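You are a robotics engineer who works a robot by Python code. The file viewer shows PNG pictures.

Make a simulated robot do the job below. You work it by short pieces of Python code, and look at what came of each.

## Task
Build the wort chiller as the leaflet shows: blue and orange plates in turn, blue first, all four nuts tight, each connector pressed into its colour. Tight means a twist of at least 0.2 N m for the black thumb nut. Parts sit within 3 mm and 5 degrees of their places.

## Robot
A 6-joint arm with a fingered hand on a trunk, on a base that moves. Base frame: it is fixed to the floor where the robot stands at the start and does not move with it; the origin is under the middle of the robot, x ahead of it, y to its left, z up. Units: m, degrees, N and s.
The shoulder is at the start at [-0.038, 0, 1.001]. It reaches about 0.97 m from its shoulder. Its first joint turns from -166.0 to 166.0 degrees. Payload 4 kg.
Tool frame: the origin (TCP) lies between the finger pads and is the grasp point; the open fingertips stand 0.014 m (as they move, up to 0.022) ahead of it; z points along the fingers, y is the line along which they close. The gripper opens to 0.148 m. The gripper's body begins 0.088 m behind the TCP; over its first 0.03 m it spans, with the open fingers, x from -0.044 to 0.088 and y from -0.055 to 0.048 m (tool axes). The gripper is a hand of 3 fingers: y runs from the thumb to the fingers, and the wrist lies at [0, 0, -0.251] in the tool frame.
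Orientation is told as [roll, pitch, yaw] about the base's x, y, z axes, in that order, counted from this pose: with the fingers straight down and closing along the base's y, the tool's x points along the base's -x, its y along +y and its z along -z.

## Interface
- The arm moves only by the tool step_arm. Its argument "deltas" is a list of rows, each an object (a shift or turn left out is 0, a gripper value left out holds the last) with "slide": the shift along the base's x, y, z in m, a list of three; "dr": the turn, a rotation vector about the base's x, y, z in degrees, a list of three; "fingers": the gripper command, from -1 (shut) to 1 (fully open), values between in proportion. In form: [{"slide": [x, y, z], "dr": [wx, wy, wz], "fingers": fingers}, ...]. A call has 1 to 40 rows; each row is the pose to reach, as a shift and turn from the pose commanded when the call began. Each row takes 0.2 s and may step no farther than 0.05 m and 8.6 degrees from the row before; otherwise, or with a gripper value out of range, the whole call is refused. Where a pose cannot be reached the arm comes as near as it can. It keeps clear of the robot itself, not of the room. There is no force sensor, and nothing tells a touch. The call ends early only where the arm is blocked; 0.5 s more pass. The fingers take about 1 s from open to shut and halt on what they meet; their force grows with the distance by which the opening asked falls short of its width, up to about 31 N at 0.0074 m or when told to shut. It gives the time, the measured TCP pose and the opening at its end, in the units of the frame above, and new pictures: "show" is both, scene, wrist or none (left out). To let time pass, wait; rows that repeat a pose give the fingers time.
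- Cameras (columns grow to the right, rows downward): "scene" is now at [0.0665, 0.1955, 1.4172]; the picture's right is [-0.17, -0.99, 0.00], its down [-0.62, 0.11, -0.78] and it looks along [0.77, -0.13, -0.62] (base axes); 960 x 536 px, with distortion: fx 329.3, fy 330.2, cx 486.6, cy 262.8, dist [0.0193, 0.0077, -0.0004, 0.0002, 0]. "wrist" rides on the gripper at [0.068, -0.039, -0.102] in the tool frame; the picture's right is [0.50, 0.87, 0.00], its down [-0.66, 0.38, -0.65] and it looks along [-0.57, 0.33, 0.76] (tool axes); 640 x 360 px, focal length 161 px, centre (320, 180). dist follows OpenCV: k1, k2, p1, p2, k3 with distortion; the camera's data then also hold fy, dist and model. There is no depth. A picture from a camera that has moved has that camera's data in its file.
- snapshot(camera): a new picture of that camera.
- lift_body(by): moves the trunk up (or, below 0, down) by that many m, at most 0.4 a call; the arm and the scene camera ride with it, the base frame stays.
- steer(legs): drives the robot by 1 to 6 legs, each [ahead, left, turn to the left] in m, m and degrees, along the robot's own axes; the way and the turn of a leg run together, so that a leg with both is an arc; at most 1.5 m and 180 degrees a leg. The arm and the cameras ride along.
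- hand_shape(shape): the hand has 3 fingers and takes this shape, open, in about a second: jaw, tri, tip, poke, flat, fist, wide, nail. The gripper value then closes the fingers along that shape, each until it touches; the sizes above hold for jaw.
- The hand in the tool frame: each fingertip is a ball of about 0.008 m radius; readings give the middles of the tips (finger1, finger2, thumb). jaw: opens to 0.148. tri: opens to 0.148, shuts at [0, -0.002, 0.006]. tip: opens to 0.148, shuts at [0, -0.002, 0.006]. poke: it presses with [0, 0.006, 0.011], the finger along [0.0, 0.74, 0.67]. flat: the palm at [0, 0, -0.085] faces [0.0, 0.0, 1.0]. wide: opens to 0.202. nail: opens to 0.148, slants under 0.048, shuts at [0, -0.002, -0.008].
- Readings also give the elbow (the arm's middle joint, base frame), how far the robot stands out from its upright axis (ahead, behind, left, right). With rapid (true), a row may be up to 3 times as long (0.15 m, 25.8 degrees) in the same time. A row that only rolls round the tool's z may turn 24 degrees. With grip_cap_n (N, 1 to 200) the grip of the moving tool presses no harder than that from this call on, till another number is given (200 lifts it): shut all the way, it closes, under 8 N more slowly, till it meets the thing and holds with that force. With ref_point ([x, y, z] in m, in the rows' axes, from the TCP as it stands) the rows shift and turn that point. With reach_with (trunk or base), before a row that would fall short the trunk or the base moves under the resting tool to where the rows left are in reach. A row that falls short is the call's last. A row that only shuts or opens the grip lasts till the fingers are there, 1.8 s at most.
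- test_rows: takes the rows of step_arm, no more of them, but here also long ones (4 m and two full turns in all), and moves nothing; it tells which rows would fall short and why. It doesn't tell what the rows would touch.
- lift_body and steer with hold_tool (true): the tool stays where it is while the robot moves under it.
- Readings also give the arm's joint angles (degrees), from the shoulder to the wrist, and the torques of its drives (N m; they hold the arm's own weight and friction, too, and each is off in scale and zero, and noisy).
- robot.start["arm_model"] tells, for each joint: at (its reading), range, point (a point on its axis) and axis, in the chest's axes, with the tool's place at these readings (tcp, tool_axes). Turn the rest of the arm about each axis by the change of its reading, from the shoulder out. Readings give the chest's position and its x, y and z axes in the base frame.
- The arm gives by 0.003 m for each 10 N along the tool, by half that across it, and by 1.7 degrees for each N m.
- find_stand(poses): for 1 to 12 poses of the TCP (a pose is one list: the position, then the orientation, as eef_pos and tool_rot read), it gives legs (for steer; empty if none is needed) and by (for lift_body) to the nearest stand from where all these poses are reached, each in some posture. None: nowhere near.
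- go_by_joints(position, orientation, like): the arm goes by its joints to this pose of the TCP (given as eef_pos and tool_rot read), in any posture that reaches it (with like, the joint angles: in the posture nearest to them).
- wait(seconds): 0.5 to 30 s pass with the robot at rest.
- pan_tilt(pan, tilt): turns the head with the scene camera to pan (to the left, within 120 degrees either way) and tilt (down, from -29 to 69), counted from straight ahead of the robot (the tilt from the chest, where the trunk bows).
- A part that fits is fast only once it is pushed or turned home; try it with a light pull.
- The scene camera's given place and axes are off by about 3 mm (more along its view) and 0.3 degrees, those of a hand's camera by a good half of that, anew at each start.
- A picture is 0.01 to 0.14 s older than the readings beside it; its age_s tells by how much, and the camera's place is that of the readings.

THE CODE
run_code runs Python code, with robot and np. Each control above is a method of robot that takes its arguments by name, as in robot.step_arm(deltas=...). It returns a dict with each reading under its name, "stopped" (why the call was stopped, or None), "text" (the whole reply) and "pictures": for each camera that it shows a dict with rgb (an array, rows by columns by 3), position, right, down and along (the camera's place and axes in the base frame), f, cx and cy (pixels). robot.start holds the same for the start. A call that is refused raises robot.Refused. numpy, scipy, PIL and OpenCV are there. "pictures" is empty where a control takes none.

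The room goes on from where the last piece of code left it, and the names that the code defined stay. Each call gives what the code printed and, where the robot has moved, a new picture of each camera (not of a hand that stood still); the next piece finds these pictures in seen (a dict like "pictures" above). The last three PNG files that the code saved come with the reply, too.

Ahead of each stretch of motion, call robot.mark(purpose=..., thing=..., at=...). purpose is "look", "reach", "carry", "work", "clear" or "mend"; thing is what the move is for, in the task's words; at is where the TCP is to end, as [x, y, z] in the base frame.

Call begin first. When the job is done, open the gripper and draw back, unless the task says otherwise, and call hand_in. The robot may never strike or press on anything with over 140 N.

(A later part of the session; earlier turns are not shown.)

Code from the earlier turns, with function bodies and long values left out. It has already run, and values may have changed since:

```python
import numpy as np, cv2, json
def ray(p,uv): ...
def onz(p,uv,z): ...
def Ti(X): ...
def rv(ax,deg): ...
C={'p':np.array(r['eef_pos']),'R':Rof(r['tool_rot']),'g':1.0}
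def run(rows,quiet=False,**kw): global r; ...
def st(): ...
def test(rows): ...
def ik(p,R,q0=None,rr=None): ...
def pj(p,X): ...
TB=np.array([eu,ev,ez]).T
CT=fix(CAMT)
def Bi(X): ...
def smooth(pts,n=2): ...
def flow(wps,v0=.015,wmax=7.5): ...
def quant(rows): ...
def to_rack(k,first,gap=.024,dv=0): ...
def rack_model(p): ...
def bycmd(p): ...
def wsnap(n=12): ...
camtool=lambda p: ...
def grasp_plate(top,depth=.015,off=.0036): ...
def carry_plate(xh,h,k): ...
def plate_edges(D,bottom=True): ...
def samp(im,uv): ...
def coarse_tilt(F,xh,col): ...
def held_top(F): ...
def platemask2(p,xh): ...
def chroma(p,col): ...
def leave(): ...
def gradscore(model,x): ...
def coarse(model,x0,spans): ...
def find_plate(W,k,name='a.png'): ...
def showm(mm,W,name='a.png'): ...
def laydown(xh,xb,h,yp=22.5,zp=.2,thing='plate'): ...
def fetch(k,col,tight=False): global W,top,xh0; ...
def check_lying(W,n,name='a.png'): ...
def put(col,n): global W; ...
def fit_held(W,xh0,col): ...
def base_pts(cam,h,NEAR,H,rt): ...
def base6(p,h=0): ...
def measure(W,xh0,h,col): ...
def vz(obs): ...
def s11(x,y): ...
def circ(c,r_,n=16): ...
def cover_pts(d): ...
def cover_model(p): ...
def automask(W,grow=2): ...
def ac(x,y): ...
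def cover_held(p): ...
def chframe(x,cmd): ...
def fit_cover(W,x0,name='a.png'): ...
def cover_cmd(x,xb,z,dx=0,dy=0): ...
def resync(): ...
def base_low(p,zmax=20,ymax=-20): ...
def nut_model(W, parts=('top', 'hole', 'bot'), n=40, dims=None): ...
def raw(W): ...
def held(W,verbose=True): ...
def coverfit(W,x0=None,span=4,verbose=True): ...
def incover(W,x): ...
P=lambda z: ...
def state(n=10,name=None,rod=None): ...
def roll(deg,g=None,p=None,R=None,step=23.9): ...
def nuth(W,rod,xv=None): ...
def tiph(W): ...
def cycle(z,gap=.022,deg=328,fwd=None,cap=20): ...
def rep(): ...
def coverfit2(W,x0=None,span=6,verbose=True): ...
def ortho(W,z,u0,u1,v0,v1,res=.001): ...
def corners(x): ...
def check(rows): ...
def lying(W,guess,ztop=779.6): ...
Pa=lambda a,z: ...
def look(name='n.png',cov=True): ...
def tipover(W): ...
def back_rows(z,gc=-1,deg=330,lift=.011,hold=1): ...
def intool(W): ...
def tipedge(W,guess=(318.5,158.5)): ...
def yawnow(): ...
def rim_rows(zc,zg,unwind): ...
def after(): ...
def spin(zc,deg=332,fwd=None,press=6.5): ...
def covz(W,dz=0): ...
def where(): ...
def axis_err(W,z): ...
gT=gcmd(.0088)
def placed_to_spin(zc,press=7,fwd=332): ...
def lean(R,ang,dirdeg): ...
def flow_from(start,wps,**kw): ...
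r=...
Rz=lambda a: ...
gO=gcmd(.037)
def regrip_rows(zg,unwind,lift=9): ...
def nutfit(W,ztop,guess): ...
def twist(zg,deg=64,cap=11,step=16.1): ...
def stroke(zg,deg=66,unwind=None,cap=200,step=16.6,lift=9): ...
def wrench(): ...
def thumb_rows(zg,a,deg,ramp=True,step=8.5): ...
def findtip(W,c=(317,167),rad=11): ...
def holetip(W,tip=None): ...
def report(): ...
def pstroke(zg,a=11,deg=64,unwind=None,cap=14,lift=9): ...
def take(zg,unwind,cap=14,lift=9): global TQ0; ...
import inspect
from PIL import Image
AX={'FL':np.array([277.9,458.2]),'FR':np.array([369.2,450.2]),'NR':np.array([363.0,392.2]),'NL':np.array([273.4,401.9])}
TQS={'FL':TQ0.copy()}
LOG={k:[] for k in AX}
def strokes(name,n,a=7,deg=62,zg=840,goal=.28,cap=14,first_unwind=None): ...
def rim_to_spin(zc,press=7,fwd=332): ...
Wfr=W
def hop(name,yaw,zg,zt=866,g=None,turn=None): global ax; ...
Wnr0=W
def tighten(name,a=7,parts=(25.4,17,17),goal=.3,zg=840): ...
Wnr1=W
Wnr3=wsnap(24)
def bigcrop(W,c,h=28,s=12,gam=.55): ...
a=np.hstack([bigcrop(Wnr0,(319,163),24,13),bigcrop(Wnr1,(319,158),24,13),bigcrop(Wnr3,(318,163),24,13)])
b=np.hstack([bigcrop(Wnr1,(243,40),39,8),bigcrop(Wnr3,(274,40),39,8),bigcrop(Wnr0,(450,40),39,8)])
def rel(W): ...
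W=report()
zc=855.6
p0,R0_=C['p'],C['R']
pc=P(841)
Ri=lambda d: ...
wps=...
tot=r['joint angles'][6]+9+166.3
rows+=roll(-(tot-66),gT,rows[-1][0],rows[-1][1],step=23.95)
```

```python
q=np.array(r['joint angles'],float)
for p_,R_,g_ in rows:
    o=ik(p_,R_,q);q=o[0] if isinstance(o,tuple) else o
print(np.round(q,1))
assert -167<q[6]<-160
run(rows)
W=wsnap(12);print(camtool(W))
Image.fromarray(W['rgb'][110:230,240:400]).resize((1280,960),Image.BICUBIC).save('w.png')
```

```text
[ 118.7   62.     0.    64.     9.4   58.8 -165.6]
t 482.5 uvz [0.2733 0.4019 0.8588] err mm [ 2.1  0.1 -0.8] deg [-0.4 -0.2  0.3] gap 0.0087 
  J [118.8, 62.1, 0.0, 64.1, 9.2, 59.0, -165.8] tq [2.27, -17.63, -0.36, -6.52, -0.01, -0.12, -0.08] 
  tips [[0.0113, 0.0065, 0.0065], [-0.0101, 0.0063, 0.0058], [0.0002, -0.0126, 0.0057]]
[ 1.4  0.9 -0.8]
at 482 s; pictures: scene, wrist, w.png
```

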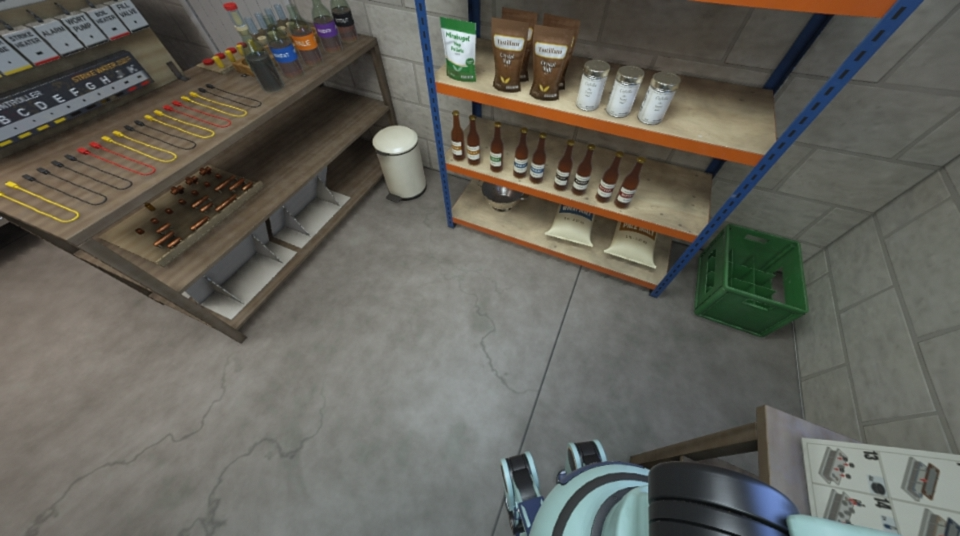

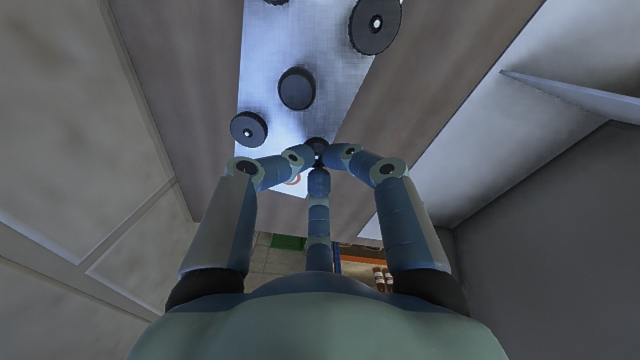

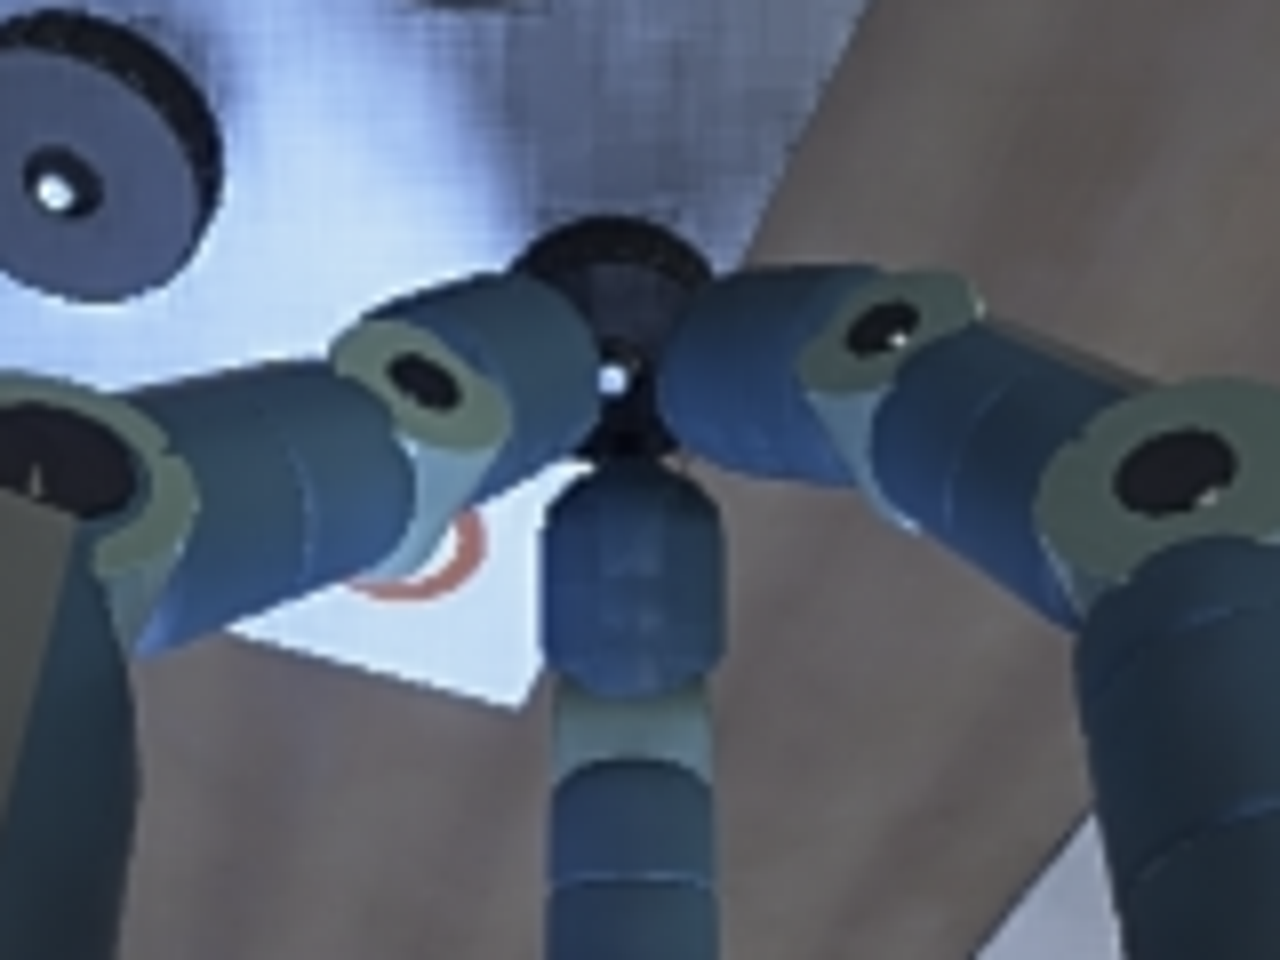

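```python
X=onz(CT,(316.5,157.0),.0196)-[.0005,.0009,0];off=(C['R']@[X[0],X[1],0])@TB*1e3;print(X*1e3,off)
TQS['NL']=np.array(r['joint torques'])
AX['NL']=AX['NL']+np.clip(off[:2],-2,2);ax=AX['NL'].copy();print(ax)
robot.mark(purpose='work',thing='black thumb nut (near left)',at=[float(x) for x in P(zc-7)])
R_=C['R'];pn=P(zc-7);rows=[(P(zc+1),R_,gT),(pn,R_,gT)]+roll(332,gT,pn,R_)
run(rows,quiet=True);W,te=after();st()
Image.fromarray(W['rgb'][120:220,260:380]).resize((1080,900),Image.BICUBIC).save('w.png')
```

```text
[-0.4275 -1.8443 19.6   ] [0.0578 1.8923 0.    ]
[271.2578 403.6923]
t 486.2 z 854.3 cam [1.9 1.3 5.9] J7 165.9 tq [0.07, -10.17, -0.29, -2.15, 0.46, 0.38, -0.01] tip-edge 14.92 [318.06 161.47] r [10.9 11.9 12.6] ang [-6. -2.  1.]
t 486.2 uvz [0.2748 0.4033 0.8543] err mm [ 3.6 -0.4  5.7] deg [ 0.3 -0.1  0.2] gap 0.008 
  J [118.9, 62.6, 0.0, 63.9, 9.3, 58.0, 165.9] tq [0.07, -10.17, -0.29, -2.15, 0.46, 0.38, -0.01] 
  tips [[0.0099, 0.0045, 0.0065], [-0.0101, 0.0063, 0.0058], [0.0002, -0.0126, 0.0057]]
at 486 s; pictures: scene, wrist, w.png
```

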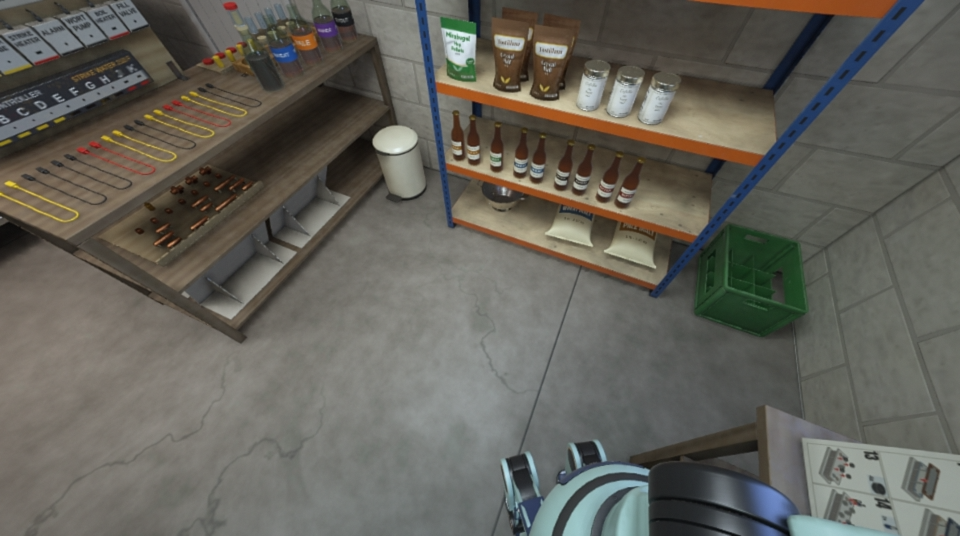

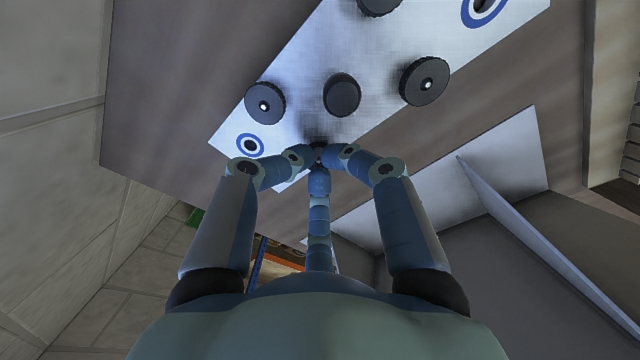

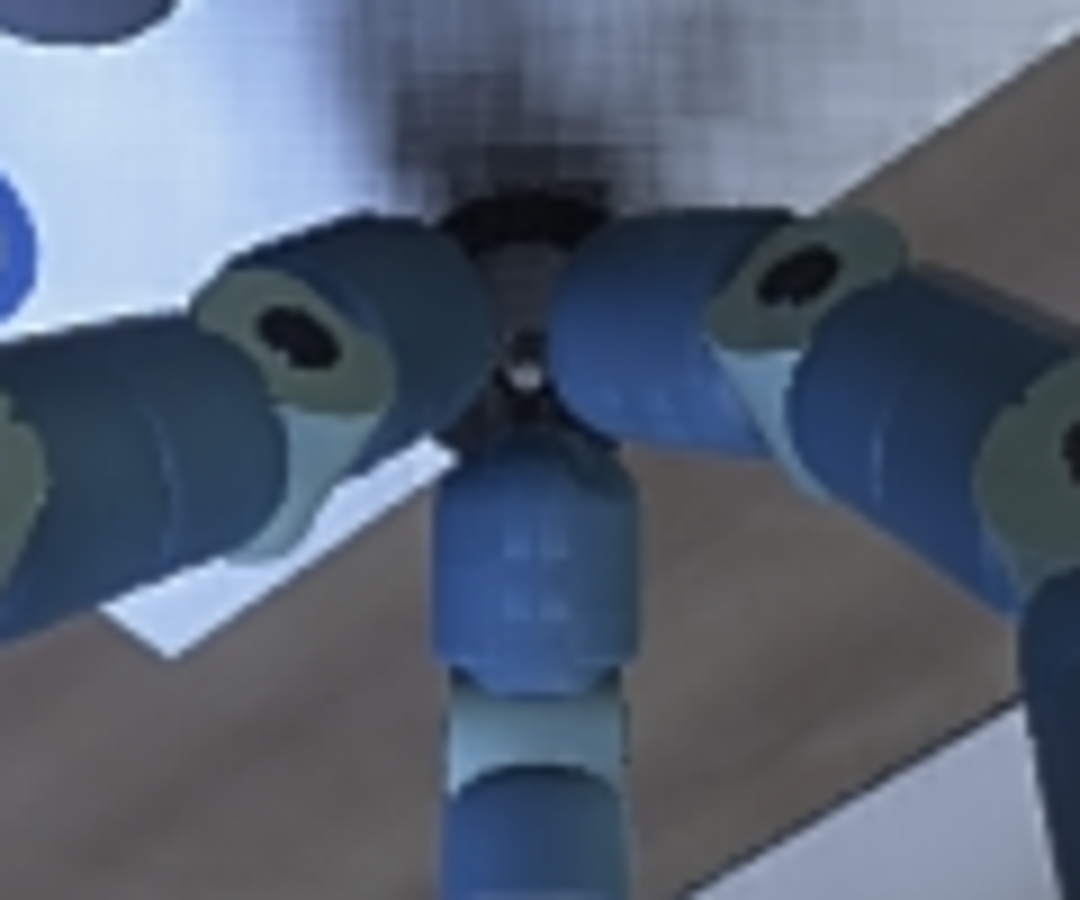

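```python
ax=np.array([270.6,403.6])
W,te=spin(854.0,press=7);st()
Image.fromarray(W['rgb'][120:220,260:380]).resize((1080,900),Image.BICUBIC).save('w.png')
```

```text
t 493.1 z 853.2 cam [2.9 0.7 7.1] J7 165.8 tq [0.11, -11.49, -0.37, -3.44, 0.49, -0.8, 0.01] tip-edge 15.03 [317.03 160.48] r [14.3 12.1 13.2] ang [  2. -12.   1.]
t 493.1 uvz [0.2738 0.4024 0.8532] err mm [ 3.2 -1.2  6.2] deg [0.1 0.  0.5] gap 0.0105 
  J [118.8, 62.7, 0.0, 63.9, 9.3, 58.2, 165.8] tq [0.11, -11.49, -0.37, -3.44, 0.49, -0.8, 0.01] 
  tips [[0.0121, 0.0077, 0.0058], [-0.009, 0.0081, 0.0058], [0.0002, -0.0132, 0.0061]]
at 493 s; pictures: scene, wrist, w.png
```

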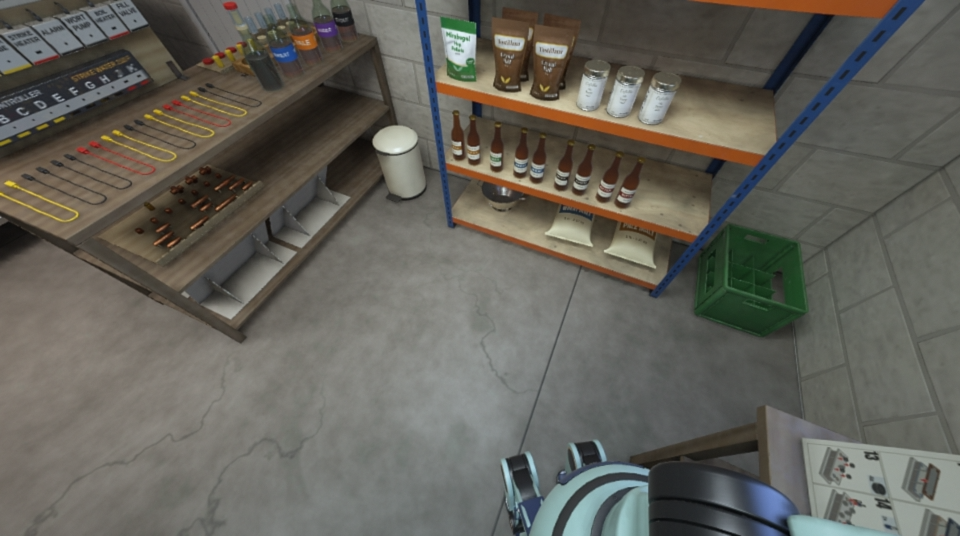

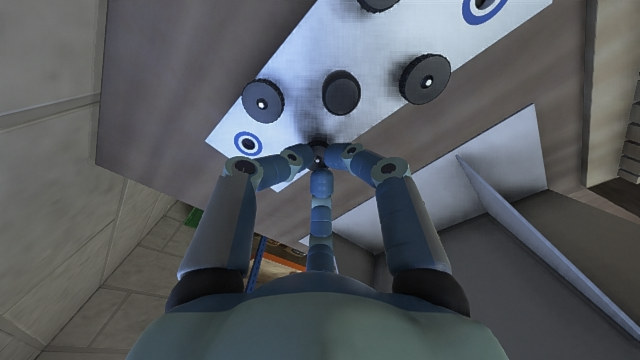

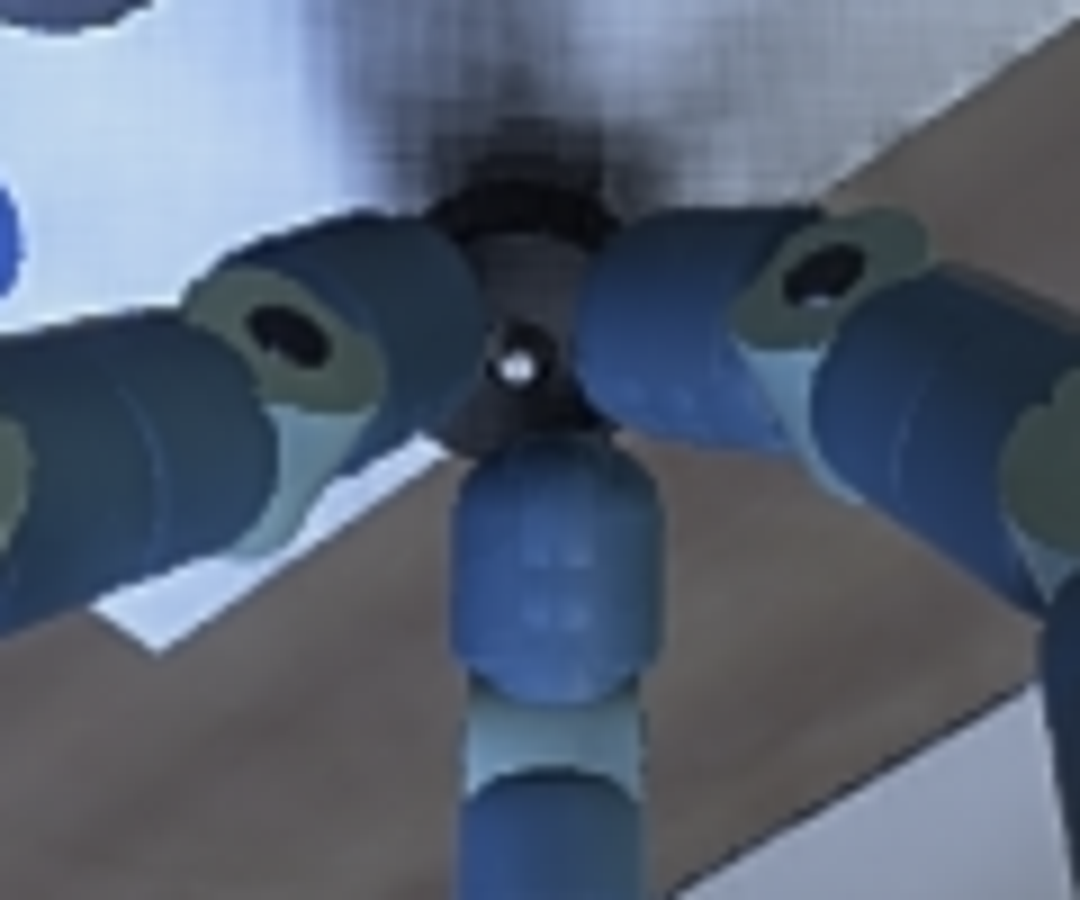

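```python
X=onz(CT,(317.0,160.5),.014)-[.0005,.0009,0];off=(C['R']@[X[0],X[1],0])@TB*1e3;print(off,Ti(r['eef_pos'])*1e3+off)
AX['NL']=np.array([272.0,403.0]);ax=AX['NL'].copy()
unw=(239-yawnow())%360;print(unw)
rows=rim_rows(853.5,840.6,unw)[:-1]
run(rows,quiet=True,grip_cap_n=14);rep();st();TQ0=np.array(r['joint torques'])
W=wsnap(10);tip=findtip(W);print(tip,holetip(W,tip));rel(W)
Image.fromarray(W['rgb'][90:260,220:420]).resize((1000,850),Image.BICUBIC).save('w.png')
```

```text
[-0.4438  1.3785  0.    ] [273.3753 403.7289 853.2   ]
135.79999999999995
t 496.6 J7 30.1 tq [1.1, -15.76, -0.33, -5.7, 0.28, -0.15, -0.05] gap 0.0222 r [21.6 17.1 20.3] ang [1. 2. 1.] z [5.3 5.9 6.3]
t 496.6 uvz [0.2759 0.4024 0.841 ] err mm [ 3.9 -0.6  0.4] deg [0. 0. 0.] gap 0.0222 
  J [118.8, 63.5, 0.0, 64.5, 9.6, 56.8, 30.1] tq [1.1, -15.76, -0.33, -5.7, 0.28, -0.15, -0.05] 
  tips [[0.0186, 0.011, 0.0053], [-0.0151, 0.0081, 0.0059], [0.0003, -0.0203, 0.0063]]
[319.9948 167.5747] 6.15
   tips round the nut: r [19.5 19.5 20.3] ang [ 5.  5. -7.] z 841.0
at 497 s; pictures: scene, wrist, w.png
```

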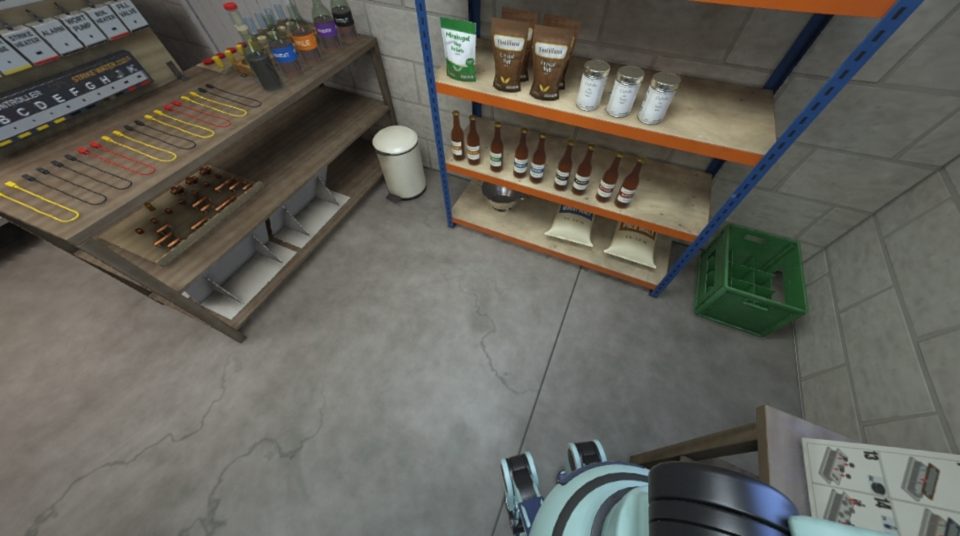

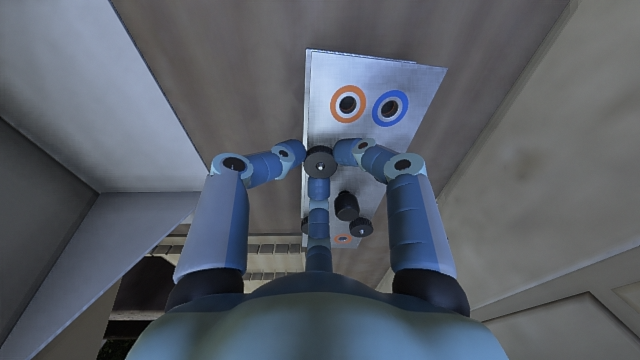

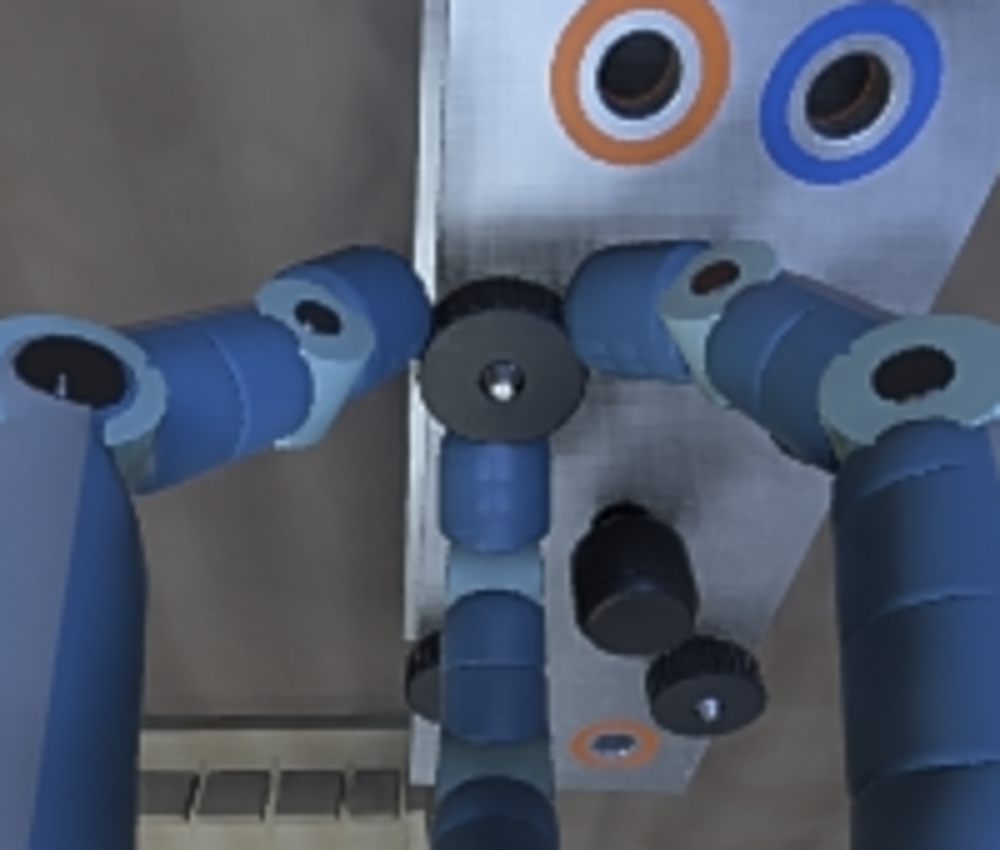

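```python
ax=np.array([271.2,403.0])
def twist(name,steps,a=7,zg=840.6,goal=.3):
    for i,d in enumerate(steps):
        rows=thumb_rows(zg,a,d,ramp=(i==0))
        if i==0: rows.insert(1,(P(zg)+C['R']@[0,a*1e-3,0],C['R'],-1))
        run(rows,quiet=True);W=report();rel(W);LOG[name].append(round(W['T'],2));print('   yaw',round(yawnow(),1))
        if W['T']>=goal: break
    return W
W=twist('NL',(17,8.4))
Image.fromarray(W['rgb'][90:260,220:420]).resize((1000,850),Image.BICUBIC).save('w.png')
```

```text
t 497.9 J7 46.5 tq [3.25, -17.3, -0.36, -8.56, -0.2, -1.97, -0.03] gap 0.0218 r [14.7 12.1 18.2] ang [-3. 19. -3.] z [3.7 2.8 4.6]
   F [-2.5 -7.2 -0.2] nut in tool [ 2.  -3.8] J7 0.05 nut torque 0.02 hole-tip 5.9
   tips round the nut: r [15.3 15.2 14.7] ang [ 13.   6. -12.] z 839.9
   yaw 222.0
t 498.8 J7 55.0 tq [3.82, -17.36, -0.34, -8.32, -0.33, -1.88, -0.05] gap 0.0213 r [14.8 11.9 18.2] ang [-1. 26. -3.] z [3.2 2.9 4.6]
   F [-3.2 -6.8 -0.5] nut in tool [ 2.4 -3.8] J7 0.03 nut torque -0.0 hole-tip 6.25
   tips round the nut: r [15.2 15.  14.8] ang [ 16.  12. -13.] z 839.7
   yaw 213.6
at 499 s; pictures: scene, wrist, w.png
```

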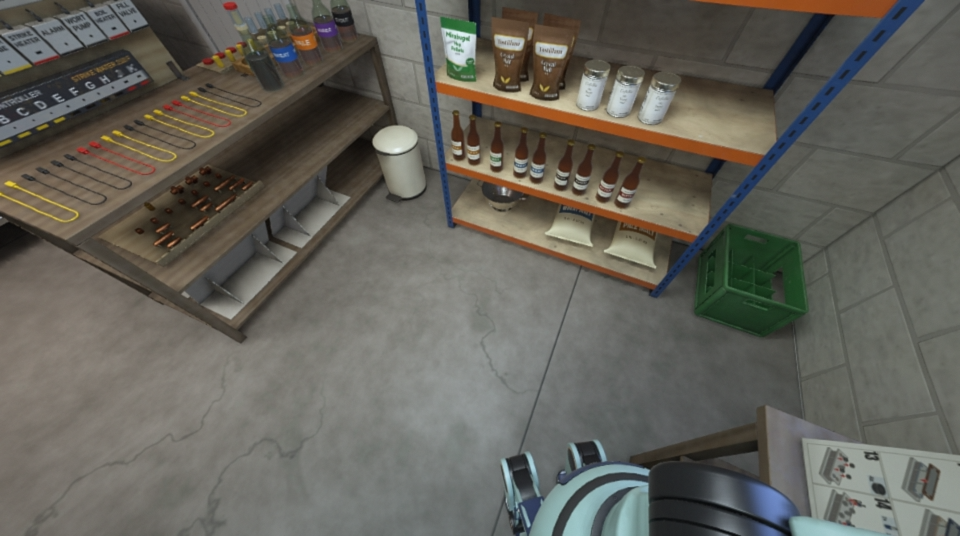

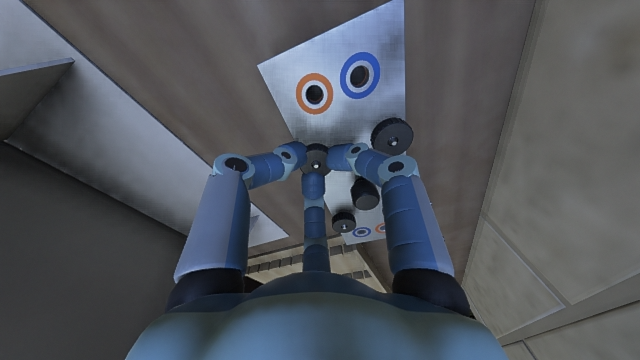

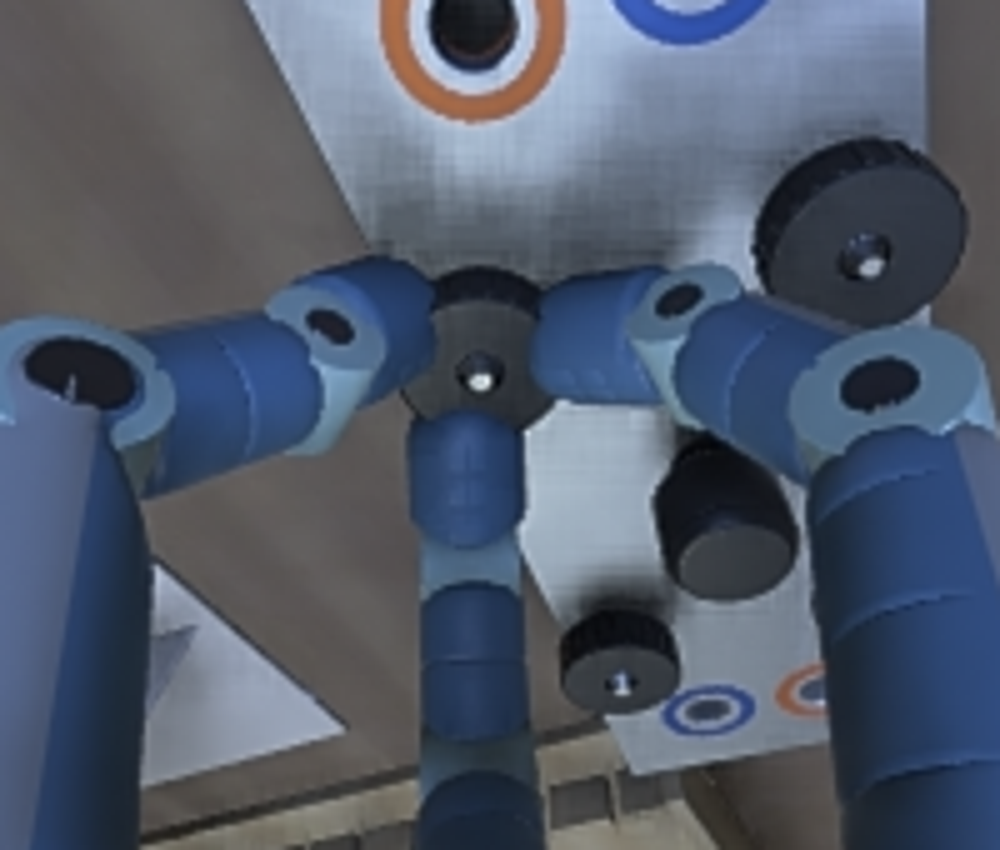

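```python
run(thumb_rows(840.6,7,34,ramp=False),quiet=True);W=report();rel(W);LOG['NL'].append(round(W['T'],2));print(yawnow())
Image.fromarray(W['rgb'][90:260,220:420]).resize((1000,850),Image.BICUBIC).save('w.png')
```

```text
t 500.0 J7 89.1 tq [5.31, -18.3, -0.34, -9.92, -0.64, -2.6, 0.02] gap 0.0206 r [13.3  9.2 18.2] ang [23. 17. -3.] z [2.5 2.  4.6]
   F [-4.9 -9.8 -1.5] nut in tool [ 5.2 -4.5] J7 0.1 nut torque 0.03 hole-tip 6.45
   tips round the nut: r [15.3 15.6 15.1] ang [ 49.   5. -24.] z 840.5
179.6
at 500 s; pictures: scene, wrist, w.png
```

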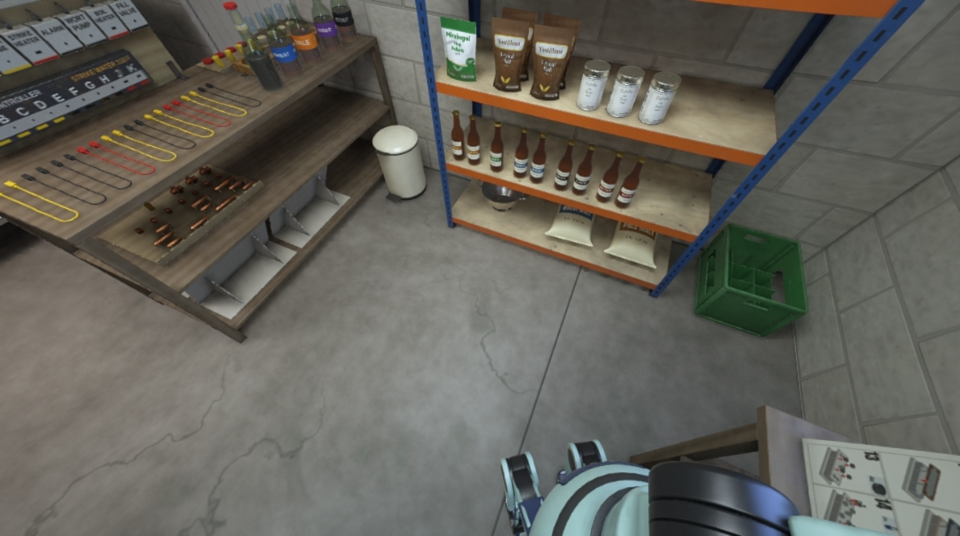

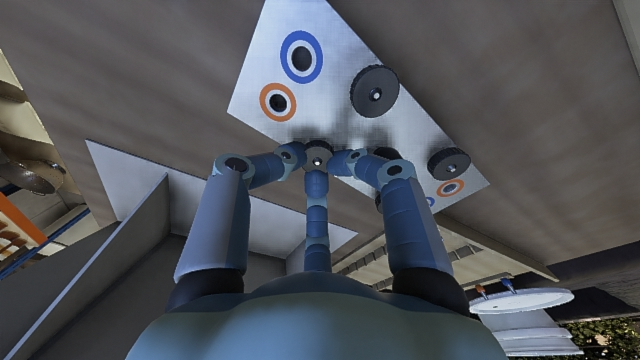

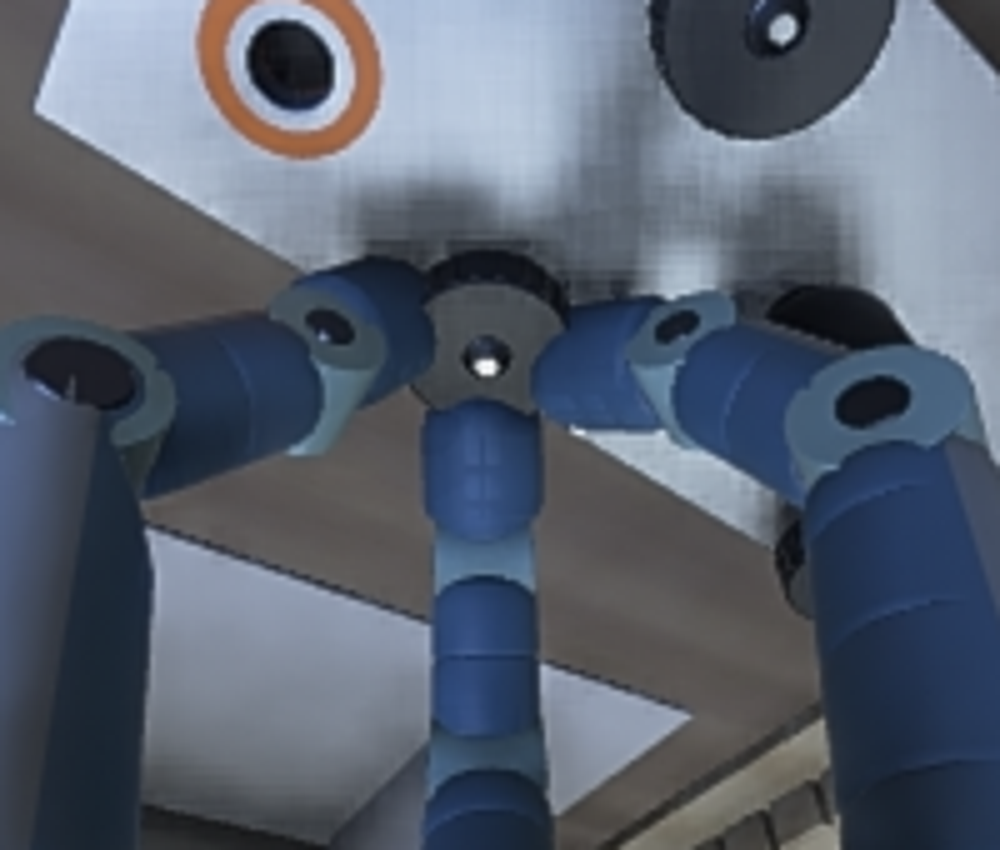

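```python
Wnl1=wsnap(24)
def topfit(W,c0,show_=False):
    """centre of the nut's top face and of the rod's end, in the picture; height of one over the other"""
    g_=W['f32'].mean(2);c=onz(W,c0,.836)
    for it in range(4):
        an=np.radians(np.arange(0,360,6));D=np.c_[np.cos(an),np.sin(an),0*an];rs=np.arange(11.0,15.6,.1)*1e-3
        uv=np.array([pj(W,c+D*x) for x in rs]).astype(np.float32)
        pr=cv2.remap(g_,uv[...,0],uv[...,1],cv2.INTER_CUBIC);col=cv2.remap(W['f32'].astype(np.float32),uv[...,0],uv[...,1],cv2.INTER_LINEAR)
        blue=((col[...,2]-col[...,0])/(col.mean(2)+5)).max(0)
        d=np.abs(np.diff(cv2.GaussianBlur(pr,(1,0),sigmaX=.1,sigmaY=2),axis=0));i=d.argmax(0);re=rs[i]+.05e-3
        ok=(blue<.45)&(i>2)&(i<len(rs)-4)
        v=(W['position']-c)[:2];v/=np.linalg.norm(v)
        A=np.c_[D[:,:2],np.ones(len(an))];w=ok.astype(float)
        for k in range(6):
            x=np.linalg.lstsq(A*w[:,None],re*w,rcond=None)[0];e=re-A@x;w=ok/(1+(e/.0002)**2)
        c=c+[x[0],x[1],0]
    return c,x[2],ok.sum()
out=[]
for nm,W_,c0,tp in [('FR',Wfr,(317,162),None),('NR0',Wnr0,(319.5,166),None),('NR1',Wnr1,(319.4,161),None),('NR3',Wnr3,(317.5,165),None),('NL',Wnl1,(317,160.5),None),('FL in NL',Wnl1,(375,93),(376.3,95.5)),('FR in NR1',Wnr1,(397.4,131),(398.5,135)),('FR in NL',Wnl1,(449,166),(449,168))]:
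    c,rad,n=topfit(W_,c0);g_=W_['f32'].mean(2)
    if tp is None: tip=findtip(W_)
    else: tip=findtip(W_,(int(tp[0]),int(tp[1])),3)
    d=ray(W_,tip);o=W_['position'];s=((c-o)[:2]@d[:2])/(d[:2]@d[:2]);X=o+s*d
    print(nm,'r',round(rad*1e3,2),n,'tip over top',round((X[2]-c[2])*1e3,2),'side',round(np.linalg.norm((X-c)[:2])*1e3,2))
    u=pj(W_,c)[0];im=bigcrop(W_,u+.5,30,7).copy()
    for q_ in pj(W_,circ(c,rad,40)[0]).tolist()+[tip,u]: cv2.circle(im,tuple(((np.array(q_)-np.floor(u+.5)+30.5)*7).round().astype(int)),1,(255,0,0),-1)
    out.append(im)
Image.fromarray(np.vstack([np.hstack(out[:4]),np.hstack(out[4:])])).save('w.png')
```

```text
FR r 13.64 27 tip over top 2.04 side 0.3
NR0 r 13.64 44 tip over top 1.71 side 0.2
NR1 r 13.85 22 tip over top 2.3 side 0.06
NR3 r 13.36 22 tip over top 2.14 side 0.41
NL r 13.66 16 tip over top 1.92 side 0.08
FL in NL r 14.09 50 tip over top 3.91 side 0.08
FR in NR1 r 13.57 34 tip over top 2.41 side 0.24
FR in NL r 13.64 59 tip over top 2.38 side 0.17
at 500 s; pictures: w.png
```

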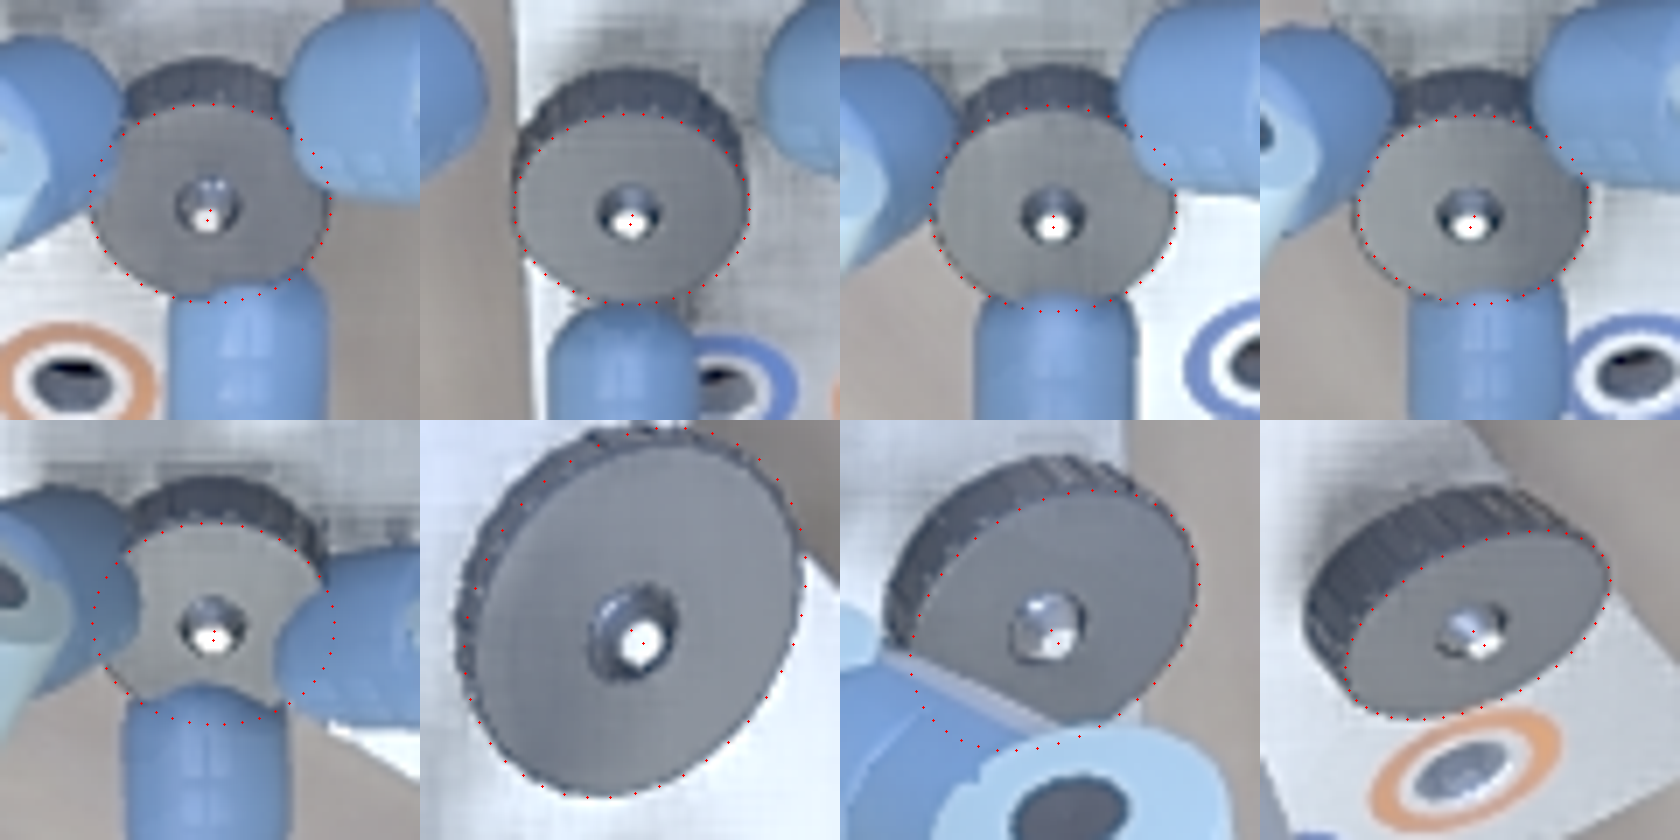

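```python
def take2(zg,unwind,cap=14,lift=9.5):
    """let go, unwind, come down; then close on the rim"""
    global TQ0
    p0,R0_=C['p'],C['R'];up=P(zg+lift);e=8.5;pc=P(zg+.3);rows=[]
    if np.linalg.norm((p0-pc)[:2])>.003: rows.append((pc,R0_,C['g']))
    rows+=[(pc,R0_,gO),(up,R0_@rv([0,0,1],-e),gO)]
    rows+=roll(-(unwind-e),gO,up,rows[-1][1],step=23.95);Rn=R0_@rv([0,0,1],-unwind)
    rows+=[(P(zg+3),Rn,gO),(P(zg),Rn,gO)]
    run(rows,quiet=True);TQ0=np.array(r['joint torques']);rep()
    run([(P(zg),Rn,-1)],quiet=True,grip_cap_n=cap);rep();W=wsnap(8);rel(W);st();return W
ax=np.array([271.3,403.3])
W=take2(839.7,239.5-yawnow())
Image.fromarray(W['rgb'][90:260,220:420]).resize((1000,850),Image.BICUBIC).save('w.png')
```

```text
t 502.9 J7 29.7 tq [2.06, -16.21, -0.33, -5.2, -0.02, -0.1, -0.07] gap 0.0367 r [26.5 25.6 27.1] ang [-0. -1.  0.] z [5.8 6.1 5.6]
t 504.0 J7 29.7 tq [2.18, -16.46, -0.31, -5.95, 0.03, -0.26, -0.05] gap 0.022 r [19.3 19.4 15.4] ang [ 2. -3.  2.] z [4.9 4.8 5.3]
   tips round the nut: r [18.5 18.8 16.8] ang [-2.  1.  1.] z 839.4
t 504.0 uvz [0.2732 0.4024 0.8394] err mm [ 1.9 -0.9 -0.3] deg [0.1 0.  0.1] gap 0.022 
  J [118.6, 63.6, 0.0, 64.4, 9.6, 56.7, 29.7] tq [2.18, -16.46, -0.31, -5.95, 0.03, -0.26, -0.05] 
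  tips [[0.0164, 0.0101, 0.0049], [-0.0163, 0.0105, 0.0048], [0.0005, -0.0154, 0.0053]]
at 504 s; pictures: scene, wrist, w.png
```

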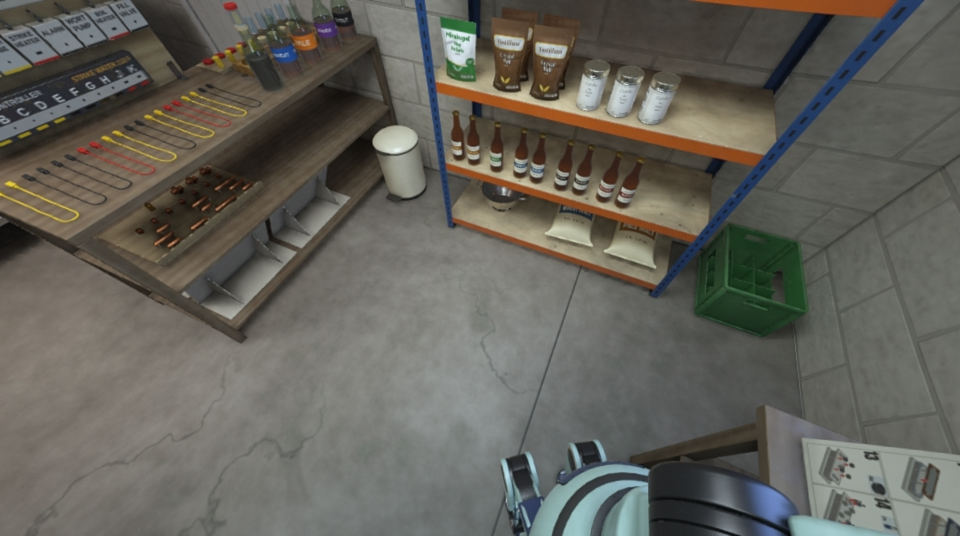

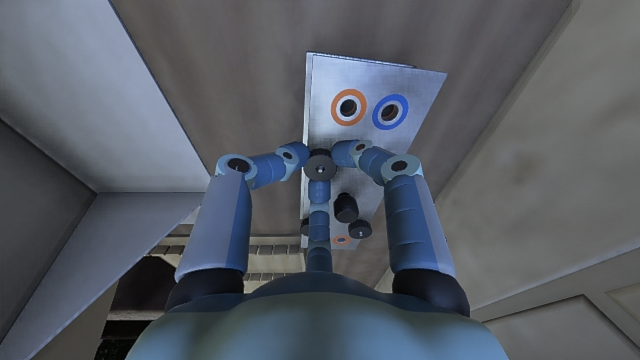

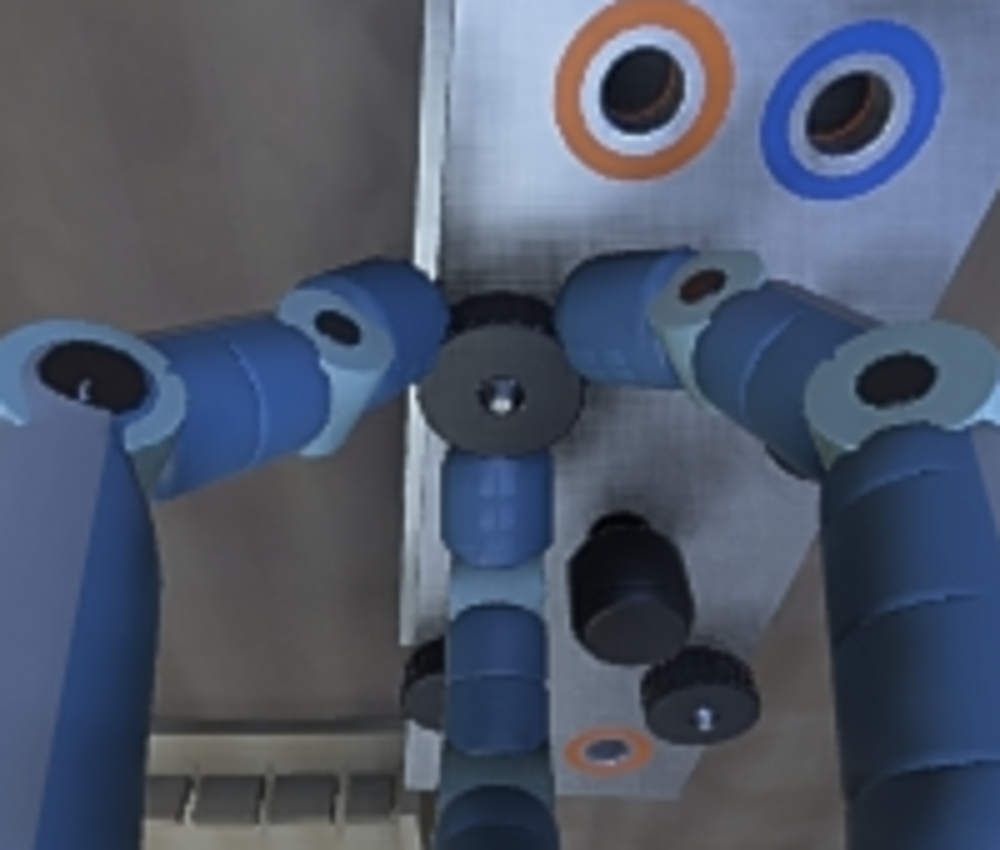

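```python
W=twist('NL',(24,),a=6.5,zg=840.0)
Image.fromarray(W['rgb'][90:260,220:420]).resize((1000,850),Image.BICUBIC).save('w.png')
```

```text
t 505.7 J7 53.1 tq [3.52, -15.42, -0.36, -6.33, -0.5, -1.42, -0.03] gap 0.0201 r [14.1 11.9 19.3] ang [  1. -16.   0.] z [3.  4.  7.2]
   F [-2.3 -5.2  2.8] nut in tool [ 2.2 -4.4] J7 0.05 nut torque 0.03 hole-tip 6.15
   tips round the nut: r [15.2 16.6 15.1] ang [ 20. -21.  -8.] z 841.2
   yaw 215.5
at 506 s; pictures: scene, wrist, w.png
```

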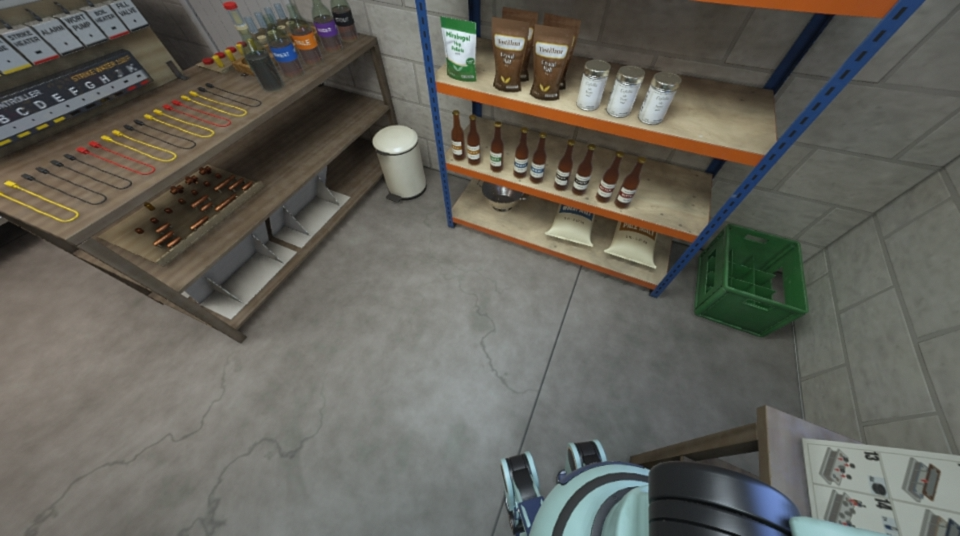

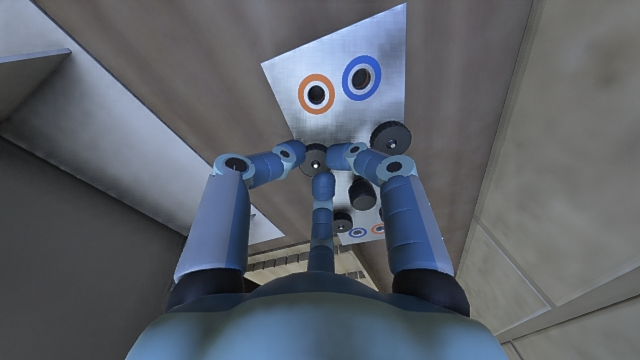

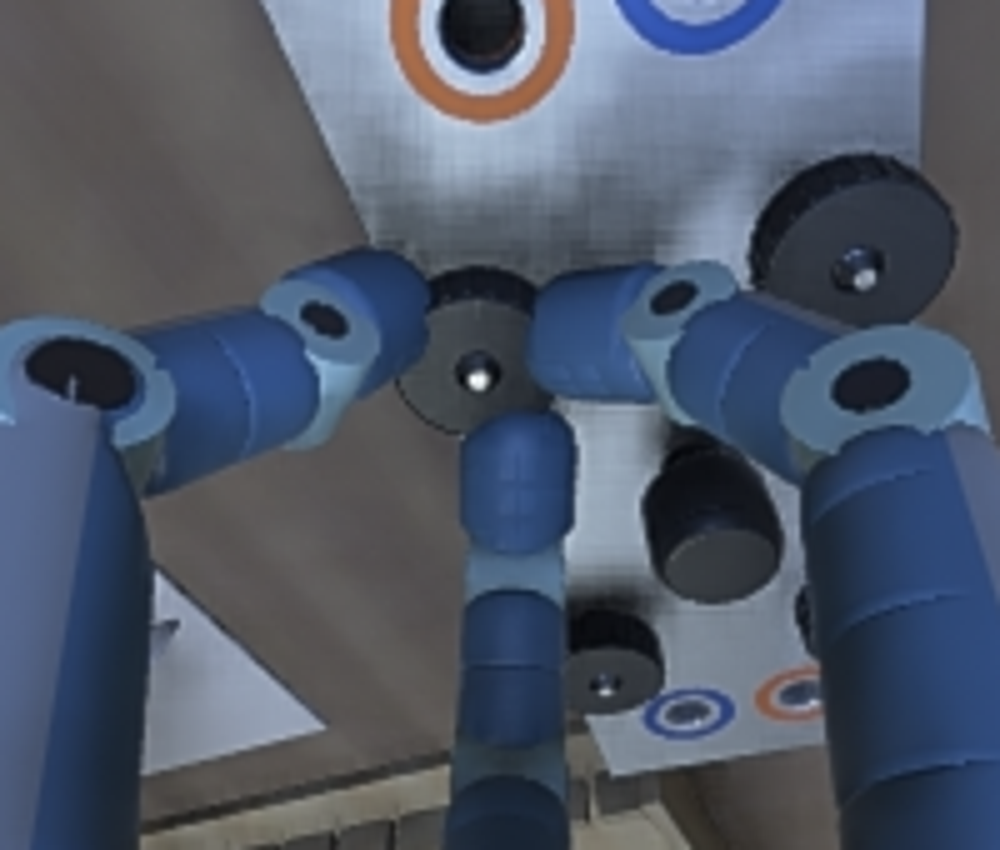

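```python
Wnl2=wsnap(24)
a=np.hstack([bigcrop(Wnl2,(317,160),36,13,.65),bigcrop(Wfr,(317,160),36,13,.65)])
Image.fromarray(a).save('w.png');st();print(camtool(Wnl2),camtool(Wfr))
```

```text
t 505.7 uvz [0.2776 0.4051 0.8412] err mm [ 1.1 -1.9  1.2] deg [0.  0.3 0.3] gap 0.0201 
  J [119.1, 64.1, 0.0, 63.3, 9.8, 57.5, 53.1] tq [3.52, -15.42, -0.36, -6.33, -0.5, -1.42, -0.03] 
  tips [[0.0121, 0.0072, 0.003], [-0.0083, 0.0085, 0.004], [0.0001, -0.0193, 0.0072]]
[ 0.5 -1.4  1.8] [ 3.3 -6.   0.7]
at 506 s; pictures: w.png
```

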